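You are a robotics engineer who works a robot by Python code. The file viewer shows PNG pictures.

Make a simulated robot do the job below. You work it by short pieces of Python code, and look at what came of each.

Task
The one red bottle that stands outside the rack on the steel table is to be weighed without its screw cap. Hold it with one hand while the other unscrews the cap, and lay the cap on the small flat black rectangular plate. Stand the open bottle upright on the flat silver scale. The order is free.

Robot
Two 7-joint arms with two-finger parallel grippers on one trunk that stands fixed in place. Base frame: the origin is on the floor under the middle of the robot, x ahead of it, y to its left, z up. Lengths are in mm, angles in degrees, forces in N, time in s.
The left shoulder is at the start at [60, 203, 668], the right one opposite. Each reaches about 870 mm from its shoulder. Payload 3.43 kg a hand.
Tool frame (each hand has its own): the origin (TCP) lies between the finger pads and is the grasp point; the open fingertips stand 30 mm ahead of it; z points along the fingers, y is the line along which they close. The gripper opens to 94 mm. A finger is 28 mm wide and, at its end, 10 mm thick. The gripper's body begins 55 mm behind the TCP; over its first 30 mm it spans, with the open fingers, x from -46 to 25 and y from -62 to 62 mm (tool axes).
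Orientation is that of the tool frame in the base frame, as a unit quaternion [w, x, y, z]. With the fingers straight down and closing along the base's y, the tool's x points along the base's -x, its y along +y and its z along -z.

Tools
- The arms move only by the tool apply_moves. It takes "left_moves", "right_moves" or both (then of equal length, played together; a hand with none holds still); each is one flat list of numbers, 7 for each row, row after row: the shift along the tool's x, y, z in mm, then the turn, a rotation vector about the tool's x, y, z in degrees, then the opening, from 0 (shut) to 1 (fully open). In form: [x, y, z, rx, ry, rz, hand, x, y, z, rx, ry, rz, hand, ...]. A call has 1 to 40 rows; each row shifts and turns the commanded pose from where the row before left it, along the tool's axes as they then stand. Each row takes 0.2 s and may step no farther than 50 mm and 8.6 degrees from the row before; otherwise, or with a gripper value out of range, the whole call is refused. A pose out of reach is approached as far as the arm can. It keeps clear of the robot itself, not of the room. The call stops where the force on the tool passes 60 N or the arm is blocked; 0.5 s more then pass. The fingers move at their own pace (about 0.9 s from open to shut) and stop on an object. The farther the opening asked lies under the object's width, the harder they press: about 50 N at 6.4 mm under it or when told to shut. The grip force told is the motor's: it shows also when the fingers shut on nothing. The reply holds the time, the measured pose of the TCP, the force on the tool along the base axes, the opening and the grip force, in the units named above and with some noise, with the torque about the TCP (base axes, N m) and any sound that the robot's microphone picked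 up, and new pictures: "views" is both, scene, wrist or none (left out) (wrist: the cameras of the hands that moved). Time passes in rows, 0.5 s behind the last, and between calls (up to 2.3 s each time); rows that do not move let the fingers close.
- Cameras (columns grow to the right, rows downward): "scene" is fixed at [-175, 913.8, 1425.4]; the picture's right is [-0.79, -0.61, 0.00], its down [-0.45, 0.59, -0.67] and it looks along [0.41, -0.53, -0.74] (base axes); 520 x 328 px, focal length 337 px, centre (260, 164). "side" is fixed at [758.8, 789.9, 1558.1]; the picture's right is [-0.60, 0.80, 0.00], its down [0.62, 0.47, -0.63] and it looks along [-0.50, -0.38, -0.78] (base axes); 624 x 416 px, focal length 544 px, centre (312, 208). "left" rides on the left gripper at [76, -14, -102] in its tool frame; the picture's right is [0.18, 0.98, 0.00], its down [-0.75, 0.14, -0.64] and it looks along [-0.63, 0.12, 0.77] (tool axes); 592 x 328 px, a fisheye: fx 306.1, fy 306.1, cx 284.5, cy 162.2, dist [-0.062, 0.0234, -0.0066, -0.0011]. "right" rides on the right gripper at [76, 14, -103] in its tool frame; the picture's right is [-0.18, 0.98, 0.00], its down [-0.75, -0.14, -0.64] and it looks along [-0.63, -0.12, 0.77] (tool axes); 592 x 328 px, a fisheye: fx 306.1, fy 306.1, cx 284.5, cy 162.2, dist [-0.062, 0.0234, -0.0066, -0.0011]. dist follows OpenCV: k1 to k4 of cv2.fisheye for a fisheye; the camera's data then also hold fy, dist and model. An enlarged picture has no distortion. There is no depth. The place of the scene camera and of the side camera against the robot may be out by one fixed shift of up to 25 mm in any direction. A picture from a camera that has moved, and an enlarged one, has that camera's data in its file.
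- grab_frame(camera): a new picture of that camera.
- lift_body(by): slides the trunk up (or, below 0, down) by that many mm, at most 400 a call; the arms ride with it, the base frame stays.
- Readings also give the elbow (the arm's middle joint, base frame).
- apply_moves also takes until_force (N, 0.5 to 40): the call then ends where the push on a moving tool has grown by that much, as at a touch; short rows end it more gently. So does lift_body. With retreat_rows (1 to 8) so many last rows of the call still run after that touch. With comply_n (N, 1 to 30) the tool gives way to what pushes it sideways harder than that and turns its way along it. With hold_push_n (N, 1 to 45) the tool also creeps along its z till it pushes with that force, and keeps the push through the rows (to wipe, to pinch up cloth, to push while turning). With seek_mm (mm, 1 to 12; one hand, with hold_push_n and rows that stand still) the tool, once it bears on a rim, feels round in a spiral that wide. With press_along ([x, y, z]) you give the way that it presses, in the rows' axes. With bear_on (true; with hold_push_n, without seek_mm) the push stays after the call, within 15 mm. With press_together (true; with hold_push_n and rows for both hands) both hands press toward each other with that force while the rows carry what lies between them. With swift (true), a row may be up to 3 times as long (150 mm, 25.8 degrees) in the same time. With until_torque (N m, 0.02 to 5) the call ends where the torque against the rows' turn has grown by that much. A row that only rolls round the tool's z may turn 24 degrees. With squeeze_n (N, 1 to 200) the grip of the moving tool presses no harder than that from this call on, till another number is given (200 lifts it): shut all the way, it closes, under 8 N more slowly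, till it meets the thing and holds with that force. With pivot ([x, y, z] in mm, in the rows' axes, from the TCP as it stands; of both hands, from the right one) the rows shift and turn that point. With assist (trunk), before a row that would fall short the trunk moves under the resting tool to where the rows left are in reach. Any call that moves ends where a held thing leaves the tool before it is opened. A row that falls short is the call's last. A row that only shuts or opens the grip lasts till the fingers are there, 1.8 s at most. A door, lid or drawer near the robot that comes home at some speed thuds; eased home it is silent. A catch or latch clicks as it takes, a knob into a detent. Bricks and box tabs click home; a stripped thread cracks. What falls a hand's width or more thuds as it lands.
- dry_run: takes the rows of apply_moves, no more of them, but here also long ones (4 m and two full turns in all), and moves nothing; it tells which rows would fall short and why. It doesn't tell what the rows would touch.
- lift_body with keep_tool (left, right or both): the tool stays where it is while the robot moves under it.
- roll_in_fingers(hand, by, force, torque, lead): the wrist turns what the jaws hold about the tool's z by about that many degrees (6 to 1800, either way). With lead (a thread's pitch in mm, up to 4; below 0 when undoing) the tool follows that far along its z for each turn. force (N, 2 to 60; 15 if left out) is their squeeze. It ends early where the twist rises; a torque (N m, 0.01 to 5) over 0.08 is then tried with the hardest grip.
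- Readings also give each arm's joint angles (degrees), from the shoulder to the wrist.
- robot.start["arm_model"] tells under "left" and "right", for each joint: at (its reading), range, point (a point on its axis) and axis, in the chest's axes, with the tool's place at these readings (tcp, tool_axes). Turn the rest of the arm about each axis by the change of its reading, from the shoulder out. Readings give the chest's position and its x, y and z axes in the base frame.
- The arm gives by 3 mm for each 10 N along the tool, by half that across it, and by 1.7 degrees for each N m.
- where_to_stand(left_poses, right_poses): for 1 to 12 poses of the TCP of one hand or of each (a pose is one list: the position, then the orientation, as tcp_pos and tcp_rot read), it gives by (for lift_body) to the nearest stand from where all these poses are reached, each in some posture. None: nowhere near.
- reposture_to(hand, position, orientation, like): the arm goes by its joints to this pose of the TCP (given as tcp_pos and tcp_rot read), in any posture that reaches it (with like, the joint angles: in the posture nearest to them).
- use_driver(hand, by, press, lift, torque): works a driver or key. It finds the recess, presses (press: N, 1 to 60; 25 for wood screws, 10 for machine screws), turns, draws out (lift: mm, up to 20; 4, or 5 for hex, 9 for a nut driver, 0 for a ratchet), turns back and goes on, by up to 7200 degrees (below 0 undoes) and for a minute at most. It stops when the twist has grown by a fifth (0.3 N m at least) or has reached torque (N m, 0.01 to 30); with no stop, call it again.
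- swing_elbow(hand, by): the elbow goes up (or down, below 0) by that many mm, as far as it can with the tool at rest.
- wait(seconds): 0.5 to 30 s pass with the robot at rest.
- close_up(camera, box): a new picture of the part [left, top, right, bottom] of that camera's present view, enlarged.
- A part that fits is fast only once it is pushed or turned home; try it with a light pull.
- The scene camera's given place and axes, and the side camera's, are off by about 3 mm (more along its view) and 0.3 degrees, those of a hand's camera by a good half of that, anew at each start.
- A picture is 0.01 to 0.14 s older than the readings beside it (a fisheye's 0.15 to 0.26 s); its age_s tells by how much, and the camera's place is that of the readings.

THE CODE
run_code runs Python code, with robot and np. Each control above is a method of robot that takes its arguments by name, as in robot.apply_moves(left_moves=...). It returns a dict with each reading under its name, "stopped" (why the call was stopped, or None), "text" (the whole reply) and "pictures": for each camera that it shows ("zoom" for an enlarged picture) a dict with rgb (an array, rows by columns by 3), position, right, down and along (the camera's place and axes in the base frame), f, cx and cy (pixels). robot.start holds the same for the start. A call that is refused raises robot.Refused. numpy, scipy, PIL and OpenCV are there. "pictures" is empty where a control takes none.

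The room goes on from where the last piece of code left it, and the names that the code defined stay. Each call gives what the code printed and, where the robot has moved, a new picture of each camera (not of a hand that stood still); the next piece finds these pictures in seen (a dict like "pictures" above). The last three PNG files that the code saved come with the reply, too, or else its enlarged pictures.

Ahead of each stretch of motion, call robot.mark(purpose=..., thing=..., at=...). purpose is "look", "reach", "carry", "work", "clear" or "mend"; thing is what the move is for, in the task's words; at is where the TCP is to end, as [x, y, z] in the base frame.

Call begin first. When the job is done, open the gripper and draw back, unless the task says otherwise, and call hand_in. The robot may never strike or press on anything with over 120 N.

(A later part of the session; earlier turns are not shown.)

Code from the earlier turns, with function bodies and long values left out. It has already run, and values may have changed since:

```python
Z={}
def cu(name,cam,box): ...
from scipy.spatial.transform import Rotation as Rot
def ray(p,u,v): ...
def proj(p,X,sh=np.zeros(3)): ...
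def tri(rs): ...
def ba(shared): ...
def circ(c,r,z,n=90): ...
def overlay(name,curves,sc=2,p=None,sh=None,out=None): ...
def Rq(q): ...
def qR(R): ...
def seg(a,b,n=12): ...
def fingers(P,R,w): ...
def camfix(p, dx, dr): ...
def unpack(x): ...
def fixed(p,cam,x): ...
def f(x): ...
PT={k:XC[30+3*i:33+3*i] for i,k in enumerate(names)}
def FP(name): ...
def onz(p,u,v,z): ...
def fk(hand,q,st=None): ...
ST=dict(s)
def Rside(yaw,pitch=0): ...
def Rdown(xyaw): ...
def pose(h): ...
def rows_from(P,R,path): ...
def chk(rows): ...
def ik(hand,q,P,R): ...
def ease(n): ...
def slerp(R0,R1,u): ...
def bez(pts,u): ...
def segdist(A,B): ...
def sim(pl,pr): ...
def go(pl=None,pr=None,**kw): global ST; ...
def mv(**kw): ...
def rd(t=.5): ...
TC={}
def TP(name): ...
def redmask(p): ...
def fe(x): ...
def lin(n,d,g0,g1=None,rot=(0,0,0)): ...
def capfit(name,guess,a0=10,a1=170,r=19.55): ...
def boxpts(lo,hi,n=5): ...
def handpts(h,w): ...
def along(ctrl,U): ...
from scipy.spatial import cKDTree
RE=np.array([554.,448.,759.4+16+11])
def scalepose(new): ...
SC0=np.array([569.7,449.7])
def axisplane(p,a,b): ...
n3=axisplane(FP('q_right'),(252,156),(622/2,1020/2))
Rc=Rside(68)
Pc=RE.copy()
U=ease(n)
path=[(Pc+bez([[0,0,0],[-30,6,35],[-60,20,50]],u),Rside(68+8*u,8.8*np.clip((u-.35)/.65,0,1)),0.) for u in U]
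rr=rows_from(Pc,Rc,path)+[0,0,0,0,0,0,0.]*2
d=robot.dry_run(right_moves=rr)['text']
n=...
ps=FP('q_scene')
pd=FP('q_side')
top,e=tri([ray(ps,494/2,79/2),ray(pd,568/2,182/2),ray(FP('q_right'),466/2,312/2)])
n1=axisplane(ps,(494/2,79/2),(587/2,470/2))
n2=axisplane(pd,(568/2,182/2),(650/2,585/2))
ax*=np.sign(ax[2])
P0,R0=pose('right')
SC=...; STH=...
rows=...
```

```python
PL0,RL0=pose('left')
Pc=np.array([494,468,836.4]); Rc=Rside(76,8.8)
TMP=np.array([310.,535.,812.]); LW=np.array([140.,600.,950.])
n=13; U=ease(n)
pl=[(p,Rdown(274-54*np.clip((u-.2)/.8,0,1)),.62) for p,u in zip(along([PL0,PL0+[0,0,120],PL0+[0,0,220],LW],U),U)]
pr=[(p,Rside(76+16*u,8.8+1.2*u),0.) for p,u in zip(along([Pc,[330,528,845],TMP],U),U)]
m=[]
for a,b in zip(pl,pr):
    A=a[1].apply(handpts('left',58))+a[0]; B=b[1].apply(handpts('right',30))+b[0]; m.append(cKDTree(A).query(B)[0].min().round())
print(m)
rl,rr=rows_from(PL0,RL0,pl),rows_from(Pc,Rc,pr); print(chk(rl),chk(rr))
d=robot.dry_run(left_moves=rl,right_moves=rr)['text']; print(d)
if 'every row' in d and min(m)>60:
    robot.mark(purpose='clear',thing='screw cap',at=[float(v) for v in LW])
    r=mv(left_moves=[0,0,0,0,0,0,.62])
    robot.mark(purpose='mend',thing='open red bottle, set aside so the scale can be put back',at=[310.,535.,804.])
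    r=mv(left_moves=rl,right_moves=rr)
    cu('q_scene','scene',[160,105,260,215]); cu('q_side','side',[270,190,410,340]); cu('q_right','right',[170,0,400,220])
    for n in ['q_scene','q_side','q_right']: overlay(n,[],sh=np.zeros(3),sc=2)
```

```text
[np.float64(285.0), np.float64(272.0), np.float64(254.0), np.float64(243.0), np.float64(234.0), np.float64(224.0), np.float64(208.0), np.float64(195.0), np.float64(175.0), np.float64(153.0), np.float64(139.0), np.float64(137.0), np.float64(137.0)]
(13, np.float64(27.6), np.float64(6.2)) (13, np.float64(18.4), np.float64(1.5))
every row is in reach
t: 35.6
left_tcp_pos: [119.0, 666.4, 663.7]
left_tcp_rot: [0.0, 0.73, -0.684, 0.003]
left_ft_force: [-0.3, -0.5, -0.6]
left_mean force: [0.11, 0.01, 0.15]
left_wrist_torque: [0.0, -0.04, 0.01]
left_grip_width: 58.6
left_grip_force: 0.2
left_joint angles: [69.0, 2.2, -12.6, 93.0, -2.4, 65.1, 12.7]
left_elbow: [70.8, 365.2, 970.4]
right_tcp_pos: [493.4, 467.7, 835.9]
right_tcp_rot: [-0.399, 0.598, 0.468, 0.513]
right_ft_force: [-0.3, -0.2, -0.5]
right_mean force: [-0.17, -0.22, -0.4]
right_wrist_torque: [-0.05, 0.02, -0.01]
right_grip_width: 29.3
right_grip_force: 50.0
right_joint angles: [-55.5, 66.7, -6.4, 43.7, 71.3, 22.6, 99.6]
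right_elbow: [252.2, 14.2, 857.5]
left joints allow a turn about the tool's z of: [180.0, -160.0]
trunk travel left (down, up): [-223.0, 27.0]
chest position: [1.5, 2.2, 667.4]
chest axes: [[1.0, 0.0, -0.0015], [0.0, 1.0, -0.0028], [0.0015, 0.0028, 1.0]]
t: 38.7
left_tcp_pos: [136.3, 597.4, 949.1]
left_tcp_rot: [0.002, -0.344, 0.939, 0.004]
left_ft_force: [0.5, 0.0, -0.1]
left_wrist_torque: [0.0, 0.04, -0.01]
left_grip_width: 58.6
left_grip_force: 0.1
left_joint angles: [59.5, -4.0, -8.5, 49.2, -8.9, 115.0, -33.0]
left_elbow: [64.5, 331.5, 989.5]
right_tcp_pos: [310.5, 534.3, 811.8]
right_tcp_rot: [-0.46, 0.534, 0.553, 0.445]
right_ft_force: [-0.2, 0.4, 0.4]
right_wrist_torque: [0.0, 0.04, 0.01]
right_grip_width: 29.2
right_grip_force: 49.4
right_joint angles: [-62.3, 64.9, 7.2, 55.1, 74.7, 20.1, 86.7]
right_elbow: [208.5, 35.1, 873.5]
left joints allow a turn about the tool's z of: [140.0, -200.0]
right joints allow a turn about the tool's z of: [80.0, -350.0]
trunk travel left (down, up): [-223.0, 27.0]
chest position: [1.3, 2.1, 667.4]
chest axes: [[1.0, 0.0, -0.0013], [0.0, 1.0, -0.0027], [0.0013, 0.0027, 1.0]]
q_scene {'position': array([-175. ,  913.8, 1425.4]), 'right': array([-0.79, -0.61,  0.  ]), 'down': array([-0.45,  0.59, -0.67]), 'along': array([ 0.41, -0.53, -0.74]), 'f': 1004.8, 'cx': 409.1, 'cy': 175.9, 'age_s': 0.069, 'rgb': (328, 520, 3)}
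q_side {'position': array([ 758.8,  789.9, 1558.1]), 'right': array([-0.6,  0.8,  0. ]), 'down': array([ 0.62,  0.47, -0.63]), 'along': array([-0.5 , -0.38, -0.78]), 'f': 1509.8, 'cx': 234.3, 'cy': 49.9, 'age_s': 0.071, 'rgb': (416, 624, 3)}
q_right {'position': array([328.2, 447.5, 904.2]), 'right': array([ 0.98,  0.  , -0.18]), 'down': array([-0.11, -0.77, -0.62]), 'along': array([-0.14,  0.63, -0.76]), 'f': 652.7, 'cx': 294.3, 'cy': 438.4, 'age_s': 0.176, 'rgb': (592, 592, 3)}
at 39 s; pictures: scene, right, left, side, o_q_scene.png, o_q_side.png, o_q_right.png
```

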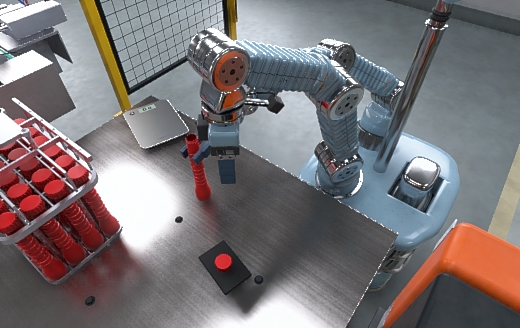

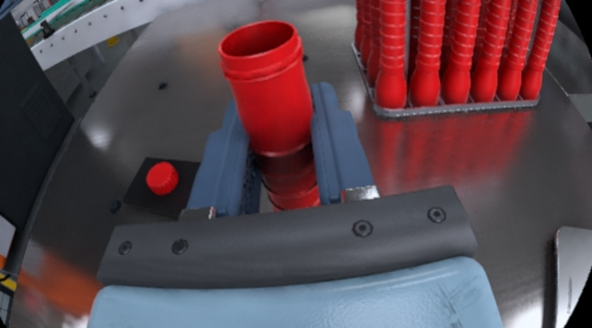

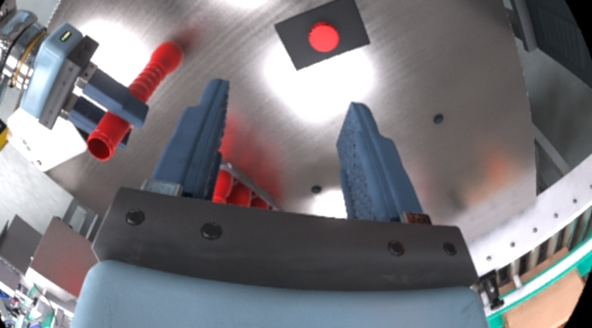

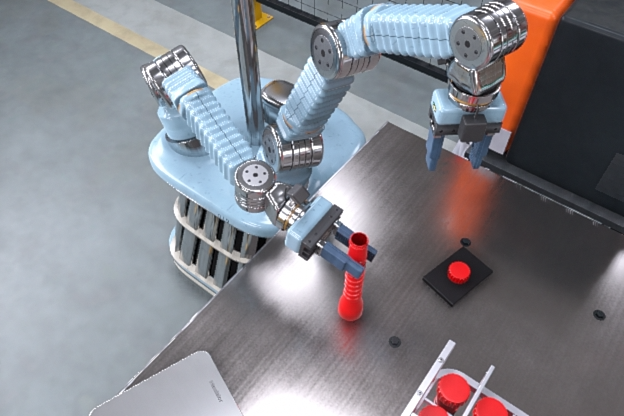

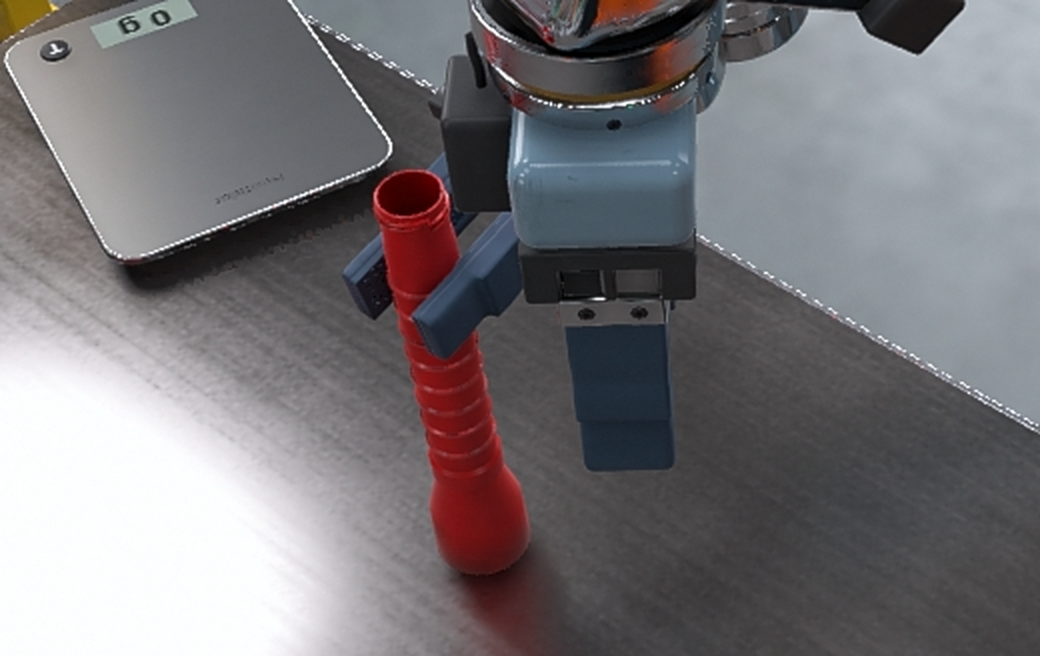

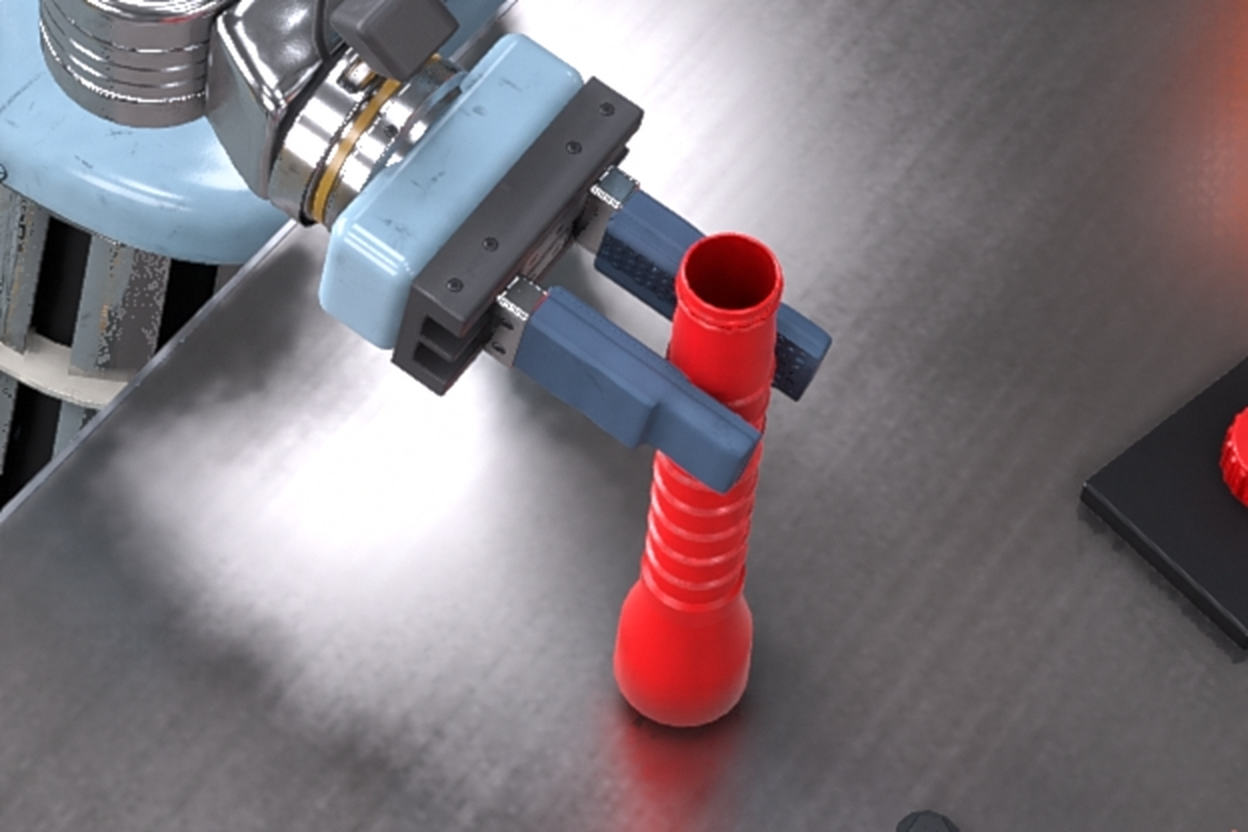

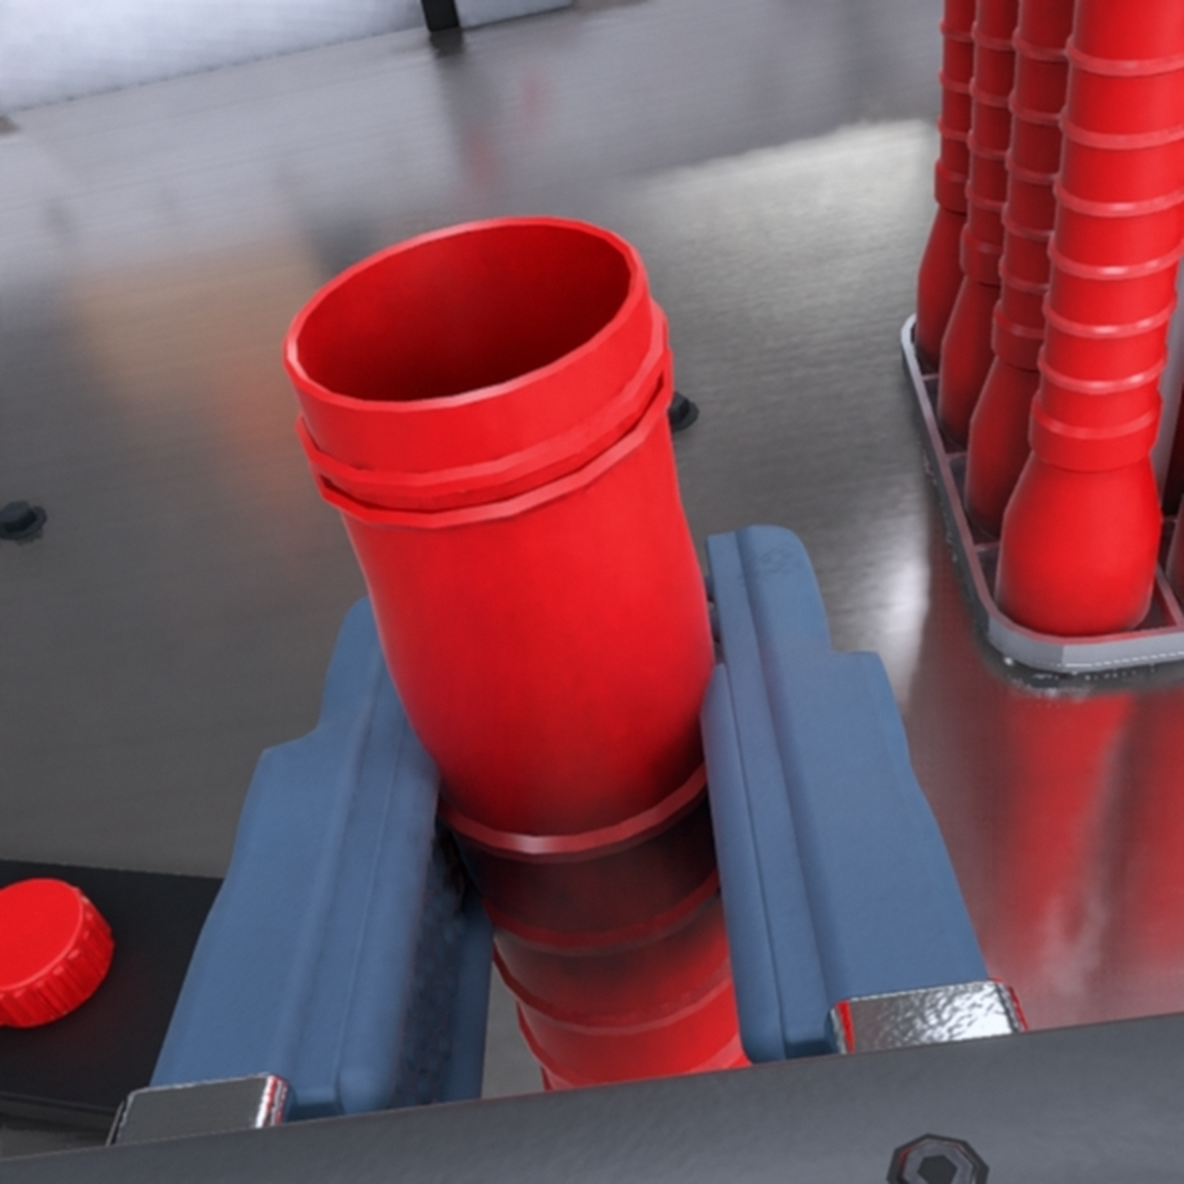

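```python
ps=FP('q_scene'); pd=FP('q_side')
top,e=tri([ray(ps,410/2,193/2),ray(pd,730/2,274/2),ray(FP('q_right'),466/2,312/2)]); print('top',top,e)
n1=axisplane(ps,(410/2,193/2),(480.5/2,525/2)); n2=axisplane(pd,(730/2,274/2),(683/2,655/2))
ax=np.cross(n1,n2); ax/=np.linalg.norm(ax); ax*=np.sign(ax[2]); tilt=np.degrees(np.arccos(ax[2])); print('axis',ax.round(3).tolist(),tilt,'foot',top-231*ax)
Rc=Rside(92,10); dn=Rc.inv().apply([0,0,-1.])
if tilt<1.2:
    robot.mark(purpose='mend',thing='open red bottle, set aside so the scale can be put back',at=[310.,535.,804.])
    rows=[]
    for dz in (2,2,1.5,1,1,1,1,1,1,1,1): rows+=[float(v) for v in dn*dz]+[0,0,0,0.0]
    r=mv(right_moves=rows,until_force=2.5)
    cu('q_scene','scene',[180,165,230,215]); cu('q_side','side',[320,280,380,340]); cu('q_left','left',[70,10,220,175])
```

```text
top [310.59 541.35 859.72] [np.float64(0.8), np.float64(0.5), np.float64(1.0)]
axis [-0.001, 0.006, 1.0] 0.3483714152873177 foot [310.77 539.95 628.72]
t: 40.8
left_tcp_pos: [136.3, 597.6, 948.7]
left_tcp_rot: [0.002, -0.345, 0.939, 0.003]
left_ft_force: [0.1, -0.4, 0.5]
left_wrist_torque: [-0.01, 0.01, 0.0]
left_grip_width: 58.6
left_grip_force: 0.1
left_joint angles: [59.5, -3.9, -8.5, 49.2, -8.8, 115.1, -33.0]
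left_elbow: [60.6, 332.0, 987.8]
right_tcp_pos: [310.4, 535.3, 804.7]
right_tcp_rot: [-0.462, 0.533, 0.552, 0.445]
right_ft_force: [0.6, -0.4, -0.5]
right_wrist_torque: [0.03, 0.02, 0.01]
right_grip_width: 29.2
right_grip_force: 50.3
right_joint angles: [-61.5, 65.3, 8.9, 55.8, 75.9, 19.2, 84.2]
right_elbow: [208.7, 34.9, 872.8]
right joints allow a turn about the tool's z of: [90.0, -350.0]
trunk travel left (down, up): [-223.0, 27.0]
chest position: [1.3, 2.1, 667.3]
chest axes: [[1.0, 0.0, -0.0013], [0.0, 1.0, -0.0027], [0.0013, 0.0027, 1.0]]
stopped in row 8 (right hand): the force on the tool changed by as much as was asked; the commanded pose now lies on the row's line, as far along as the tool got
q_scene {'position': array([-175. ,  913.8, 1425.4]), 'right': array([-0.79, -0.61,  0.  ]), 'down': array([-0.45,  0.59, -0.67]), 'along': array([ 0.41, -0.53, -0.74]), 'f': 2210.6, 'cx': 620.8, 'cy': -6.6, 'age_s': 0.066, 'rgb': (328, 520, 3)}
q_side {'position': array([ 758.8,  789.9, 1558.1]), 'right': array([-0.6,  0.8,  0. ]), 'down': array([ 0.62,  0.47, -0.63]), 'along': array([-0.5 , -0.38, -0.78]), 'f': 3774.4, 'cx': 48.5, 'cy': -499.2, 'age_s': 0.068, 'rgb': (416, 624, 3)}
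q_left {'position': array([  87.4,  538.2, 1051.6]), 'right': array([-0.78,  0.63,  0.  ]), 'down': array([0.48, 0.59, 0.65]), 'along': array([ 0.41,  0.5 , -0.76]), 'f': 740.2, 'cx': 750.5, 'cy': 542.8, 'age_s': 0.24, 'rgb': (592, 592, 3)}
at 41 s; pictures: scene, right, side, q_scene.png, q_side.png, q_left.png
```

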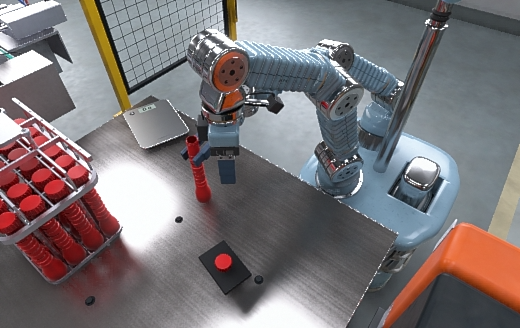

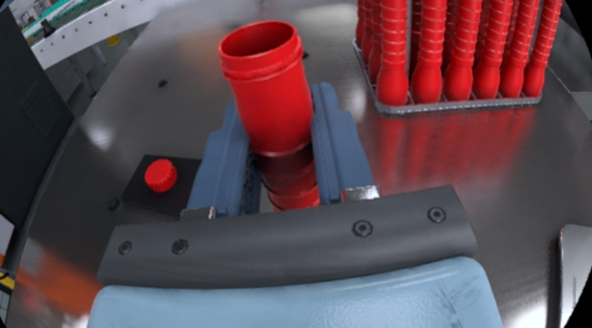

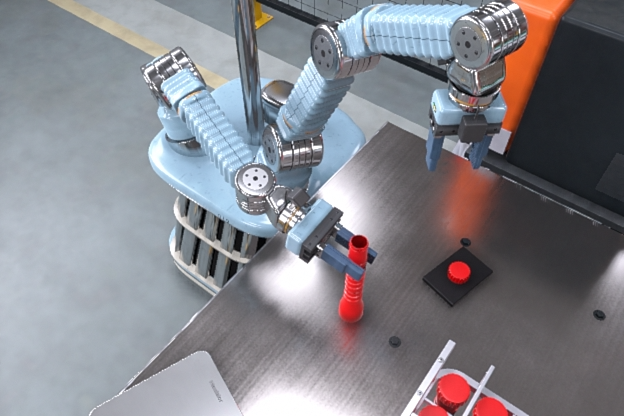

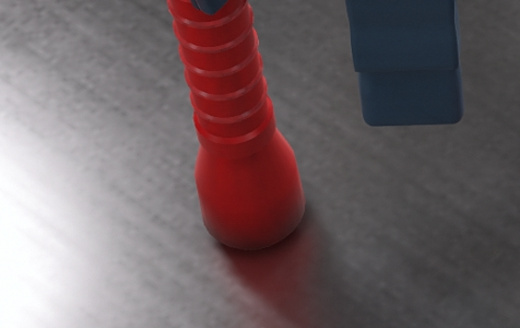

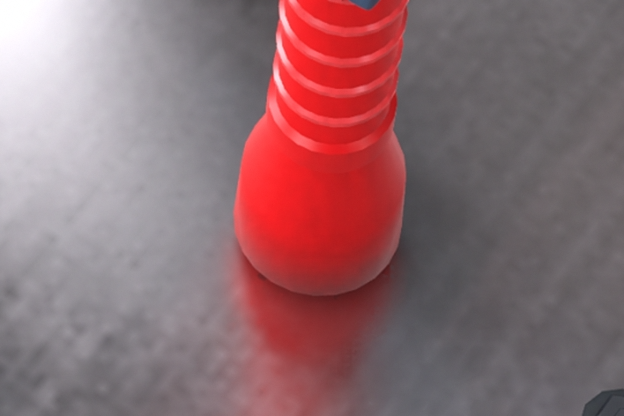

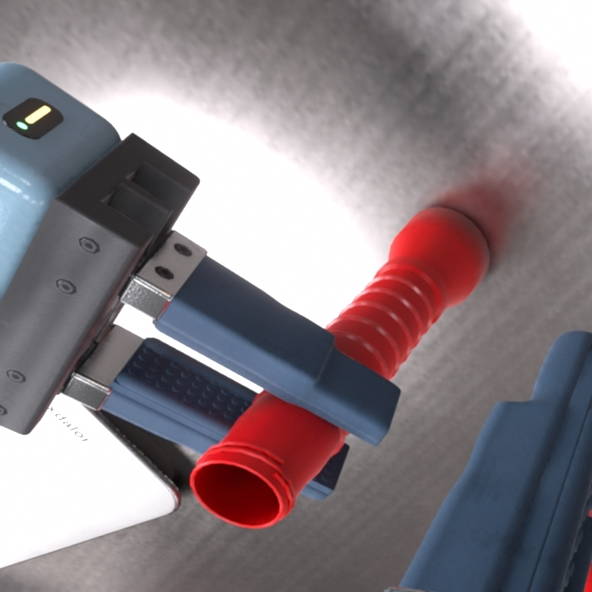

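```python
def Rhook(th,t):
    th,t=np.radians([th,t]); u=np.array([np.cos(th),np.sin(th),0]); Zb=np.array([0,0,1.])
    x=-np.cos(t)*u-np.sin(t)*Zb; z=np.sin(t)*u-np.cos(t)*Zb; return Rot.from_matrix(np.stack([x,np.cross(z,x),z],1))
TT=42
def Phook(c,th,off=0,zt=628.):
    u=np.array([np.cos(np.radians(th)),np.sin(np.radians(th)),0])
    corner=np.array([c[0],c[1],zt])+u*(110.3+off+11*np.tan(np.radians(TT)))
    return corner-Rhook(th,TT).apply([14,0,30])
BT=np.array([310.7,541.3])
botw=np.concatenate([circ(BT,r_,z,12) for r_,z in [(23,623),(23,655),(16,700),(16,725),(16,750),(16,775),(16,800),(16,825),(16,854)]])
PLc=LW.copy(); RLc=Rdown(220)
P0,R0=pose('right')
RW=np.array([400.,130.,815.]); RRW=Rside(88,10)
nr=14; Ur=ease(nr); N=24; k0=3; Ul=ease(N-k0)
pr=[(p,slerp(R0,RRW,np.clip((u-.25)/.75,0,1)),.75) for p,u in zip(along([P0,P0+R0.apply([0,0,-150]),[325,250,830],RW],Ur),Ur)]
pr+=[pr[-1]]*(N-nr)
PH=Phook(SC,STH,12,628+22); RH=Rhook(STH,TT); print(PH)
pl=[(PLc,RLc,.62)]*k0+[(p,slerp(RLc,RH,min(1,u*1.1)),.62) for p,u in zip(along([PLc,[330,470,975],[600,380,960],PH+[-40,10,110],PH],Ul),Ul)]
def check(pl,pr,extra=None):
    ql,qr=ST['left_joint angles'],ST['right_joint angles']; Tb=cKDTree(botw)
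    for a,b in zip(pl,pr):
        ql,el=ik('left',ql,a[0],a[1]); qr,er=ik('right',qr,b[0],b[1]); L=fk('left',ql)[0]; Rr=fk('right',qr)[0]
        A=a[1].apply(handpts('left',94*a[2]))+a[0]; B=b[1].apply(handpts('right',94*b[2]))+b[0]
        la=np.concatenate([seg(L[1],L[3],20),seg(L[3],L[5],20)]); ra=np.concatenate([seg(Rr[1],Rr[3],20),seg(Rr[3],Rr[5],20)])
        print(a[0].round(),b[0].round(),'Lhand-bot %d Larm-bot %d hand-hand %d Larm-Rhand %d arm-arm %d'%(Tb.query(A)[0].min(),Tb.query(la)[0].min()-55,cKDTree(A).query(B)[0].min(),cKDTree(la).query(B)[0].min()-55,cKDTree(la).query(ra)[0].min()-105),ql.round(),qr.round()[3:],'%.3f %.3f'%(el,er))
check(pl,pr)
rl,rr=rows_from(PLc,RLc,pl),rows_from(P0,R0,pr); print(chk(rl),chk(rr))
ext=[(Phook(SC,STH,12),RH,.62)]+[(Phook(SC+(SC0-SC)*u,STH*(1-u)),Rhook(STH*(1-u),TT),.62) for u in (0,.25,.5,.75,1)]
print(robot.dry_run(left_moves=rows_from(PLc,RLc,pl+ext),right_moves=rows_from(P0,R0,pr+[pr[-1]]*len(ext)))['text'])
```

```text
[776.26 374.72 681.66]
[140. 600. 950.] [311. 526. 806.] Lhand-bot 135 Larm-bot 241 hand-hand 132 Larm-Rhand 154 arm-arm 121 [ 60.  -3.  -8.  48.  -9. 115. -33.] [59. 77. 18. 81.] 0.015 0.000
[140. 600. 950.] [312. 502. 810.] Lhand-bot 135 Larm-bot 241 hand-hand 134 Larm-Rhand 154 arm-arm 134 [ 60.  -3.  -8.  48.  -9. 115. -33.] [67. 82. 17. 72.] 0.015 0.000
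[140. 600. 950.] [313. 468. 815.] Lhand-bot 135 Larm-bot 241 hand-hand 146 Larm-Rhand 148 arm-arm 147 [ 60.  -3.  -8.  48.  -9. 115. -33.] [76. 88. 15. 62.] 0.015 0.000
[146. 596. 951.] [316. 433. 819.] Lhand-bot 130 Larm-bot 242 hand-hand 160 Larm-Rhand 142 arm-arm 158 [ 59.  -3.  -7.  49.  -9. 115. -32.] [84. 95. 15. 54.] 0.008 0.000
[164. 584. 953.] [319. 397. 822.] Lhand-bot 115 Larm-bot 243 hand-hand 167 Larm-Rhand 143 arm-arm 169 [ 57.  -5.  -4.  51.  -9. 114. -30.] [ 92. 100.  16.  48.] 0.000 0.000
[193. 566. 955.] [323. 362. 824.] Lhand-bot 96 Larm-bot 243 hand-hand 169 Larm-Rhand 147 arm-arm 182 [ 55.  -7.  -0.  54.  -9. 113. -26.] [ 98. 103.  19.  45.] 0.000 0.000
[228. 546. 958.] [328. 327. 825.] Lhand-bot 83 Larm-bot 240 hand-hand 172 Larm-Rhand 152 arm-arm 199 [ 52.  -7.   4.  56.  -9. 111. -22.] [104. 103.  21.  45.] 0.000 0.000
[268. 525. 958.] [335. 292. 826.] Lhand-bot 75 Larm-bot 234 hand-hand 180 Larm-Rhand 158 arm-arm 219 [ 49.  -7.   9.  58.  -9. 108. -18.] [109. 102.  24.  46.] 0.000 0.000
[308. 506. 957.] [344. 257. 825.] Lhand-bot 66 Larm-bot 227 hand-hand 193 Larm-Rhand 169 arm-arm 241 [ 46.  -6.  14.  59.  -9. 105. -14.] [113.  99.  27.  48.] 0.000 0.000
[348. 487. 954.] [355. 223. 823.] Lhand-bot 62 Larm-bot 218 hand-hand 206 Larm-Rhand 181 arm-arm 267 [ 43.  -4.  18.  60. -10. 102. -11.] [116.  95.  31.  50.] 0.000 0.000
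[389. 471. 949.] [368. 190. 821.] Lhand-bot 78 Larm-bot 208 hand-hand 219 Larm-Rhand 191 arm-arm 294 [ 40.  -1.  21.  60. -12.  98.  -9.] [118.  91.  35.  52.] 0.000 0.000
[430. 455. 941.] [383. 159. 818.] Lhand-bot 113 Larm-bot 196 hand-hand 232 Larm-Rhand 206 arm-arm 300 [ 37.   2.  24.  59. -13.  94.  -8.] [119.  87.  39.  54.] 0.000 0.000
[471. 441. 931.] [395. 138. 816.] Lhand-bot 146 Larm-bot 182 hand-hand 238 Larm-Rhand 216 arm-arm 300 [ 35.   6.  27.  58. -16.  90.  -7.] [119.  85.  42.  55.] 0.000 0.000
[512. 428. 918.] [400. 130. 815.] Lhand-bot 148 Larm-bot 167 hand-hand 236 Larm-Rhand 214 arm-arm 300 [ 32.  11.  28.  57. -18.  86.  -7.] [119.  84.  43.  56.] 0.000 0.000
[552. 416. 902.] [400. 130. 815.] Lhand-bot 159 Larm-bot 151 hand-hand 236 Larm-Rhand 202 arm-arm 300 [ 30.  15.  29.  56. -20.  82.  -9.] [119.  84.  43.  56.] 0.000 0.000
[590. 406. 883.] [400. 130. 815.] Lhand-bot 174 Larm-bot 136 hand-hand 229 Larm-Rhand 190 arm-arm 300 [ 28.  20.  30.  54. -21.  78. -11.] [119.  84.  43.  56.] 0.000 0.000
[628. 398. 861.] [400. 130. 815.] Lhand-bot 187 Larm-bot 121 hand-hand 224 Larm-Rhand 177 arm-arm 300 [ 27.  25.  31.  52. -22.  73. -14.] [119.  84.  43.  56.] 0.000 0.000
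[663. 391. 834.] [400. 130. 815.] Lhand-bot 207 Larm-bot 109 hand-hand 229 Larm-Rhand 165 arm-arm 300 [ 26.  30.  31.  50. -23.  69. -17.] [119.  84.  43.  56.] 0.000 0.000
[696. 386. 805.] [400. 130. 815.] Lhand-bot 233 Larm-bot 99 hand-hand 241 Larm-Rhand 154 arm-arm 300 [ 26.  36.  32.  47. -23.  65. -22.] [119.  84.  43.  56.] 0.000 0.000
[725. 382. 771.] [400. 130. 815.] Lhand-bot 245 Larm-bot 95 hand-hand 254 Larm-Rhand 145 arm-arm 300 [ 26.  41.  33.  45. -23.  61. -27.] [119.  84.  43.  56.] 0.000 0.000
[749. 379. 738.] [400. 130. 815.] Lhand-bot 253 Larm-bot 97 hand-hand 267 Larm-Rhand 140 arm-arm 300 [ 26.  46.  34.  42. -24.  58. -32.] [119.  84.  43.  56.] 0.000 0.000
[765. 377. 709.] [400. 130. 815.] Lhand-bot 266 Larm-bot 103 hand-hand 270 Larm-Rhand 134 arm-arm 300 [ 25.  50.  34.  39. -24.  56. -33.] [119.  84.  43.  56.] 0.000 0.000
[774. 375. 689.] [400. 130. 815.] Lhand-bot 275 Larm-bot 107 hand-hand 270 Larm-Rhand 131 arm-arm 300 [ 25.  53.  33.  38. -25.  55. -33.] [119.  84.  43.  56.] 0.000 0.000
[776. 375. 682.] [400. 130. 815.] Lhand-bot 278 Larm-bot 108 hand-hand 270 Larm-Rhand 130 arm-arm 300 [ 25.  54.  33.  38. -25.  55. -33.] [119.  84.  43.  56.] 0.000 0.000
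(24, np.float64(44.5), np.float64(4.5)) (24, np.float64(35.7), np.float64(0.5))
every row is in reach
at 41 s; pictures: scene, side
```

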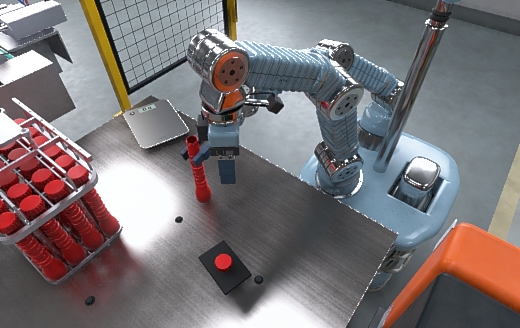

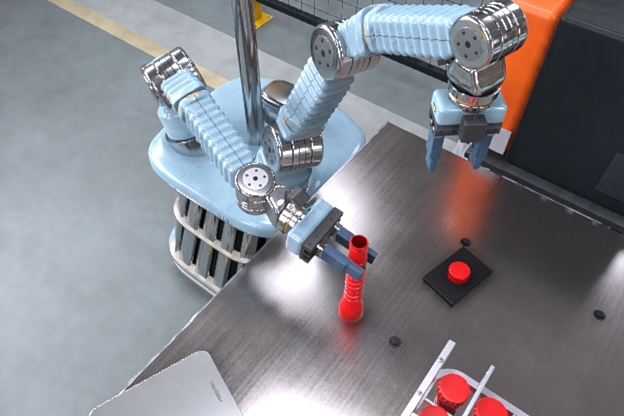

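```python
robot.mark(purpose='clear',thing='open red bottle',at=[float(v) for v in RW])
r=mv(right_moves=[0,0,0,0,0,0,.75])
cu('q_side','side',[270,190,410,340]); cu('q_left','left',[70,10,220,175])
```

```text
t: 41.6
left_tcp_pos: [136.3, 597.5, 948.8]
left_tcp_rot: [0.002, -0.345, 0.939, 0.004]
left_ft_force: [0.0, 0.7, 0.4]
left_mean force: [0.09, -0.07, 0.28]
left_wrist_torque: [0.01, 0.0, 0.03]
left_grip_width: 58.6
left_grip_force: 0.1
left_joint angles: [59.5, -3.9, -8.5, 49.2, -8.8, 115.1, -33.0]
left_elbow: [60.6, 332.0, 987.8]
right_tcp_pos: [310.6, 534.2, 803.8]
right_tcp_rot: [-0.462, 0.533, 0.552, 0.445]
right_ft_force: [0.1, 0.2, 0.5]
right_mean force: [-0.26, -0.15, -0.07]
right_wrist_torque: [0.02, 0.03, -0.01]
right_grip_width: 70.6
right_grip_force: 0.0
right_joint angles: [-61.2, 65.2, 9.3, 56.1, 76.2, 19.0, 83.5]
right_elbow: [213.7, 31.7, 871.1]
right joints allow a turn about the tool's z of: [90.0, -350.0]
trunk travel left (down, up): [-223.0, 27.0]
chest position: [1.3, 2.1, 667.4]
chest axes: [[1.0, 0.0, -0.0013], [0.0, 1.0, -0.0027], [0.0013, 0.0027, 1.0]]
q_side {'position': array([ 758.8,  789.9, 1558.1]), 'right': array([-0.6,  0.8,  0. ]), 'down': array([ 0.62,  0.47, -0.63]), 'along': array([-0.5 , -0.38, -0.78]), 'f': 1509.8, 'cx': 234.3, 'cy': 49.9, 'age_s': 0.116, 'rgb': (416, 624, 3)}
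q_left {'position': array([  87.3,  538. , 1051.7]), 'right': array([-0.78,  0.63,  0.  ]), 'down': array([0.48, 0.59, 0.65]), 'along': array([ 0.41,  0.5 , -0.76]), 'f': 740.2, 'cx': 750.5, 'cy': 542.8, 'age_s': 0.255, 'rgb': (592, 592, 3)}
at 42 s; pictures: scene, right, side, q_side.png, q_left.png
```

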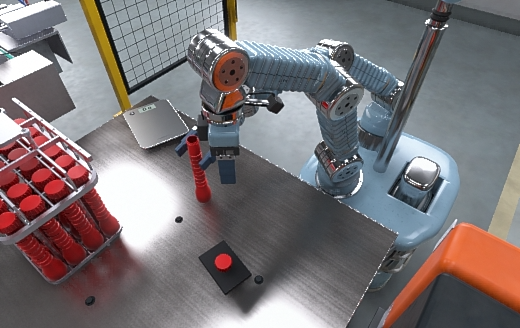

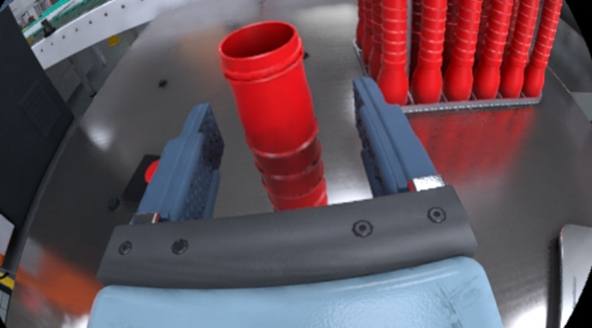

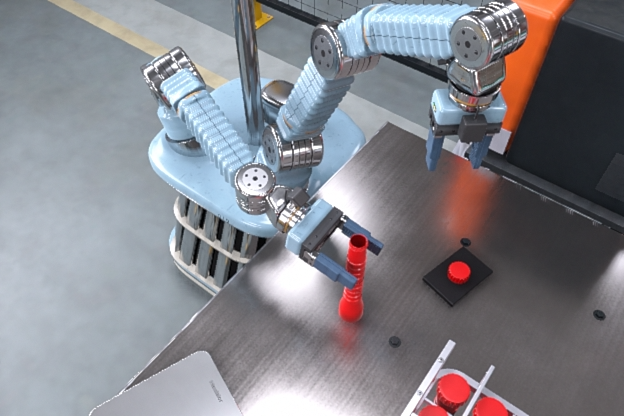

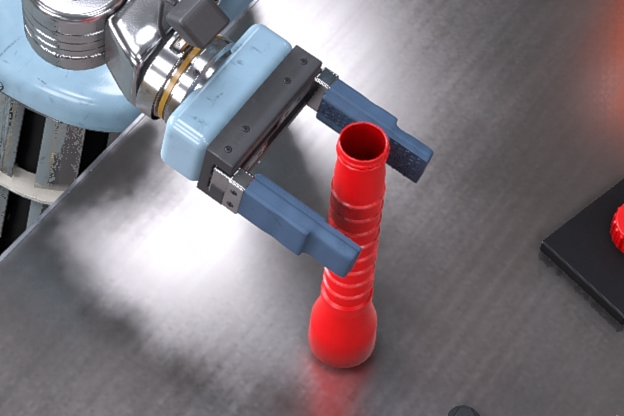

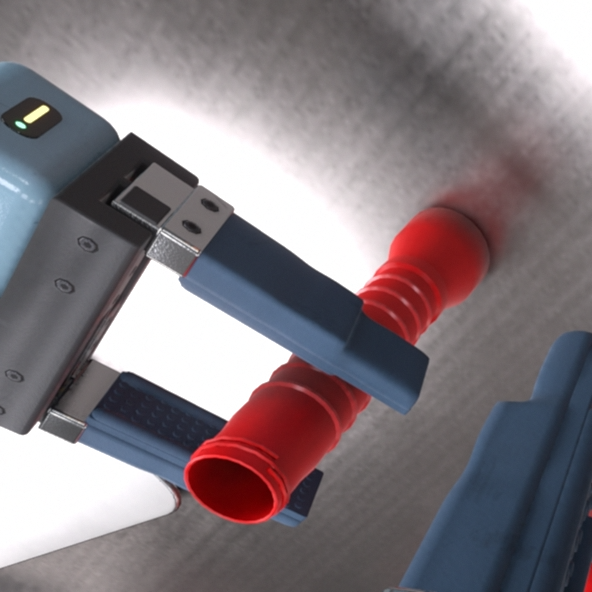

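```python
robot.mark(purpose='mend',thing='silver scale, pushed out of place',at=[float(v) for v in Phook(SC,STH)])
r=mv(left_moves=rl,right_moves=rr)
cu('v_scene','scene',[110,70,210,160]); cu('v_left','left',[130,0,450,220]); cu('v_right','right',[430,0,592,170])
```

```text
t: 46.9
left_tcp_pos: [773.0, 377.3, 681.3]
left_tcp_rot: [0.353, 0.168, 0.918, -0.059]
left_ft_force: [0.9, 0.6, -0.7]
left_wrist_torque: [0.01, -0.02, 0.0]
left_grip_width: 58.6
left_grip_force: 0.1
left_joint angles: [24.8, 52.0, 31.3, 39.6, -22.9, 53.4, -33.8]
left_elbow: [330.5, 364.7, 805.2]
right_tcp_pos: [395.6, 128.9, 812.4]
right_tcp_rot: [-0.444, 0.551, 0.532, 0.466]
right_ft_force: [0.5, -0.3, 0.5]
right_wrist_torque: [0.0, -0.02, 0.01]
right_grip_width: 70.6
right_grip_force: 0.1
right_joint angles: [-15.2, 15.1, 15.9, 119.9, 85.2, 43.6, 54.1]
right_elbow: [176.2, -273.4, 985.1]
left joints allow a turn about the tool's z of: [140.0, -220.0]
right joints allow a turn about the tool's z of: [110.0, -220.0]
trunk travel left (down, up): [-223.0, 27.0]
chest position: [1.7, 0.1, 667.7]
chest axes: [[1.0, 0.0, -0.0028], [0.0, 1.0, -0.001], [0.0028, 0.001, 1.0]]
v_scene {'position': array([-175. ,  913.8, 1425.4]), 'right': array([-0.79, -0.61,  0.  ]), 'down': array([-0.45,  0.59, -0.67]), 'along': array([ 0.41, -0.53, -0.74]), 'f': 1228.1, 'cx': 624.4, 'cy': 342.6, 'age_s': 0.129, 'rgb': (328, 520, 3)}
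v_left {'position': array([652.2, 407.8, 707.7]), 'right': array([ 0.22,  0.97, -0.11]), 'down': array([0.17, 0.08, 0.98]), 'along': array([ 0.96, -0.23, -0.15]), 'f': 436.7, 'cx': 282.6, 'cy': 399.8, 'age_s': 0.237, 'rgb': (592, 592, 3)}
v_right {'position': array([405.1,  39.2, 906.1]), 'right': array([ 0.98, -0.07, -0.17]), 'down': array([-0.17, -0.76, -0.63]), 'along': array([-0.09,  0.65, -0.75]), 'f': 270.3, 'cx': 12.0, 'cy': 579.6, 'age_s': 0.17, 'rgb': (592, 592, 3)}
at 47 s; pictures: scene, right, left, side, v_scene.png, v_left.png, v_right.png
```

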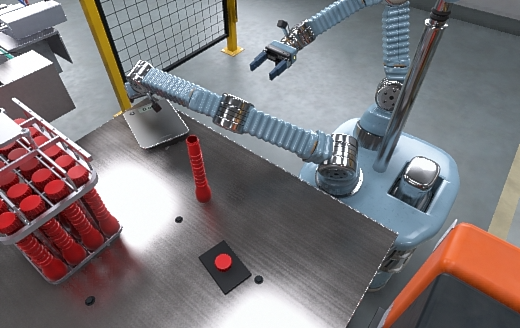

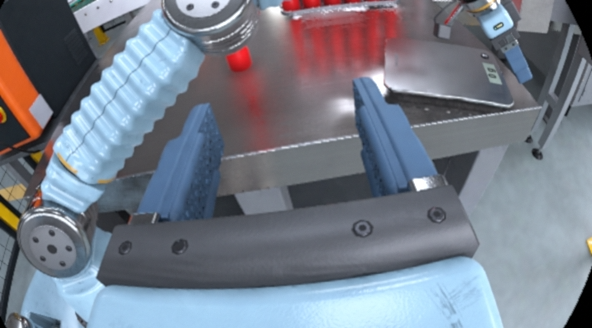

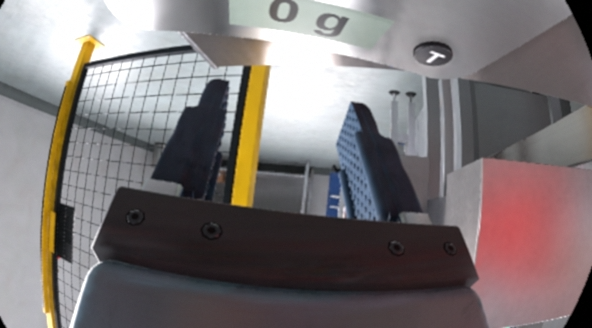

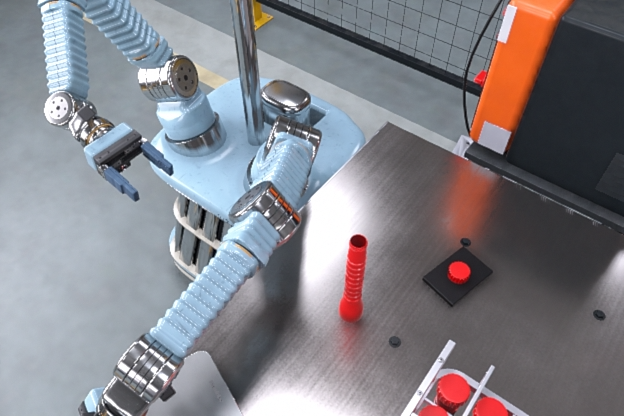

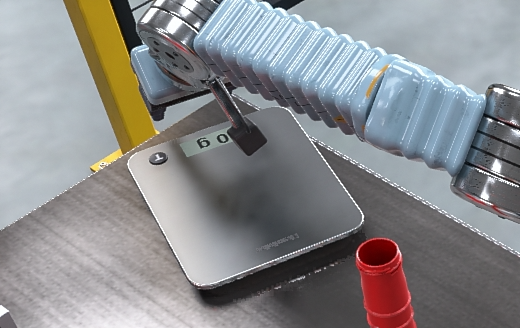

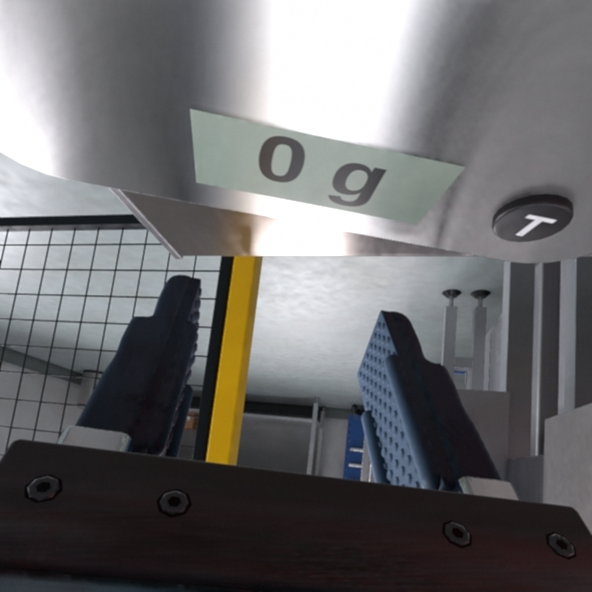

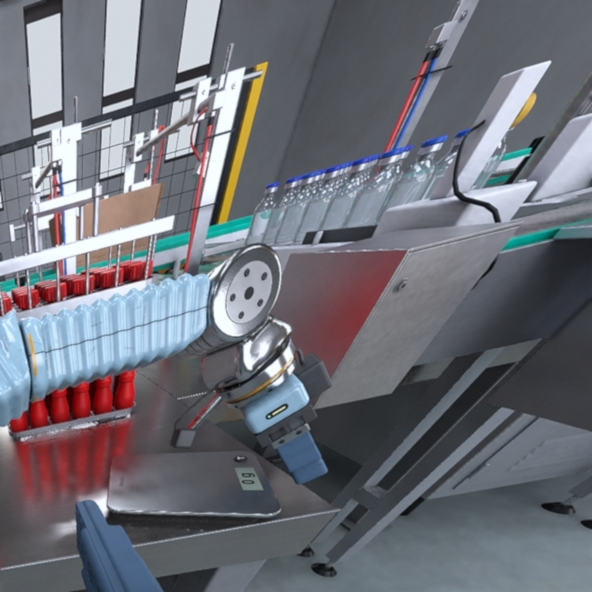

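```python
def WP(name):
    h=name.split('_')[1]; P,R=pose(h); q=dict(Z[name]); t=TC[h]
    q.update(position=P+R.apply(t['position']),right=R.apply(t['right']),down=R.apply(t['down']),along=R.apply(t['along'])); return q
p=WP('v_left'); PL,RL=pose('left'); print(p['position'],FP('v_left')['position'])
corner=PL+RL.apply([13.5,0,30]); print('tip corner',corner)
for z in (637,639,641):
    D=[onz(p,*uv,z) for uv in [(190,109),(464,166),(417,225),(196,182),(112,187),(507,262)]]
    e=D[5]-D[4]; e/=np.linalg.norm(e); u=np.array([e[1],-e[0],0])
    print(z,'disp len',np.linalg.norm(D[0]-D[1]).round(1),np.linalg.norm(D[2]-D[3]).round(1),'d1',D[2],'th',np.degrees(np.arctan2(u[1],u[0])).round(1),'tip beyond edge',((corner-D[4])@u).round(1),'T lateral',((onz(p,535,222,z+2)-corner)@e).round(1))
print(tri([ray(FP('v_left'),417,225),ray(FP('v_scene'),179,144)]), tri([ray(FP('v_left'),464,166),ray(FP('v_scene'),186,157)]))
cu('v_right','right',[425,0,555,125]);
```

```text
[649.2  406.53 705.38] [650.08 406.66 706.92]
tip corner [782.5  374.09 649.97]
637 disp len 59.2 59.9 d1 [763.97 411.02 637.  ] th -21.3 tip beyond edge 21.0 T lateral 52.4
639 disp len 57.5 58.1 d1 [760.61 410.89 639.  ] th -21.3 tip beyond edge 24.4 T lateral 50.3
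641 disp len 55.7 56.4 d1 [757.26 410.76 641.  ] th -21.3 tip beyond edge 27.7 T lateral 48.2
(array([765.75, 411.05, 637.62]), [np.float64(0.4), np.float64(0.4)]) (array([744.38, 419.44, 636.76]), [np.float64(0.7), np.float64(0.7)])
v_right {'position': array([405.1,  39.2, 906.1]), 'right': array([ 0.98, -0.07, -0.17]), 'down': array([-0.17, -0.76, -0.63]), 'along': array([-0.09,  0.65, -0.75]), 'f': 521.7, 'cx': -263.6, 'cy': 587.1, 'age_s': 0.17, 'rgb': (592, 592, 3)}
at 47 s; pictures: v_right.png
```

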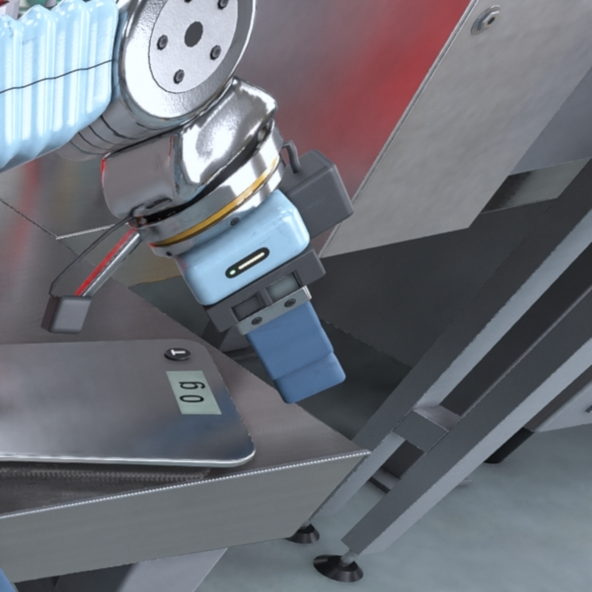

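```python
ZT=627.
def hk(u,off=0,zt=ZT): return (Phook(SC+(SC0-SC)*u,STH*(1-u),off,zt),Rhook(STH*(1-u),TT),.62)
path=[hk(0,12,646),hk(0,12,641),hk(0,11.5,636),hk(0,10,631.5),hk(0,7.5,628),hk(0,3.5,627)]+[hk(u) for u in np.linspace(0,.5,13)]
rl=rows_from(PH,RH,path); print(chk(rl))
d=robot.dry_run(left_moves=rl)['text']; print(d)
if 'every row' in d:
    robot.mark(purpose='mend',thing='silver scale, drawn back to its place',at=[float(v) for v in hk(1)[0]])
    r=mv(left_moves=rl,until_force=22)
    cu('v_scene','scene',[110,80,215,170]); cu('v_left','left',[130,0,450,220]); cu('v_right','right',[350,0,540,125])
```

```text
(19, np.float64(5.0), np.float64(0.9))
every row is in reach
t: 51.0
left_tcp_pos: [723.5, 415.1, 663.8]
left_tcp_rot: [0.365, 0.083, 0.927, -0.032]
left_ft_force: [7.7, -3.3, 9.0]
left_wrist_torque: [-0.44, -0.18, 0.23]
left_grip_width: 58.9
left_grip_force: 1.6
left_joint angles: [33.0, 39.2, 27.3, 65.4, -21.6, 36.0, -23.3]
left_elbow: [270.5, 396.2, 858.5]
right_tcp_pos: [395.5, 128.6, 812.4]
right_tcp_rot: [-0.444, 0.551, 0.532, 0.466]
right_ft_force: [0.4, 0.2, 0.0]
right_wrist_torque: [-0.02, 0.02, 0.02]
right_grip_width: 70.6
right_grip_force: 0.0
right_joint angles: [-15.2, 15.2, 15.9, 119.9, 85.2, 43.7, 54.1]
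right_elbow: [179.4, -274.7, 987.1]
left joints allow a turn about the tool's z of: [170.0, -230.0]
trunk travel left (down, up): [-223.0, 27.0]
chest position: [1.4, -0.3, 667.7]
chest axes: [[1.0, 0.0, -0.0022], [0.0, 1.0, -0.0004], [0.0022, 0.0004, 1.0]]
v_scene {'position': array([-175. ,  913.8, 1425.4]), 'right': array([-0.79, -0.61,  0.  ]), 'down': array([-0.45,  0.59, -0.67]), 'along': array([ 0.41, -0.53, -0.74]), 'f': 1228.1, 'cx': 615.3, 'cy': 306.1, 'age_s': 0.068, 'rgb': (328, 520, 3)}
v_left {'position': array([599.4, 423.3, 688. ]), 'right': array([ 0.04,  0.99, -0.13]), 'down': array([0.14, 0.12, 0.98]), 'along': array([ 0.99, -0.06, -0.13]), 'f': 436.7, 'cx': 282.6, 'cy': 399.8, 'age_s': 0.242, 'rgb': (592, 592, 3)}
v_right {'position': array([405.1,  38.7, 906. ]), 'right': array([ 0.98, -0.07, -0.18]), 'down': array([-0.17, -0.76, -0.63]), 'along': array([-0.09,  0.65, -0.75]), 'f': 485.4, 'cx': -106.7, 'cy': 547.8, 'age_s': 0.175, 'rgb': (592, 592, 3)}
at 51 s; pictures: scene, left, side, v_scene.png, v_left.png, v_right.png
```

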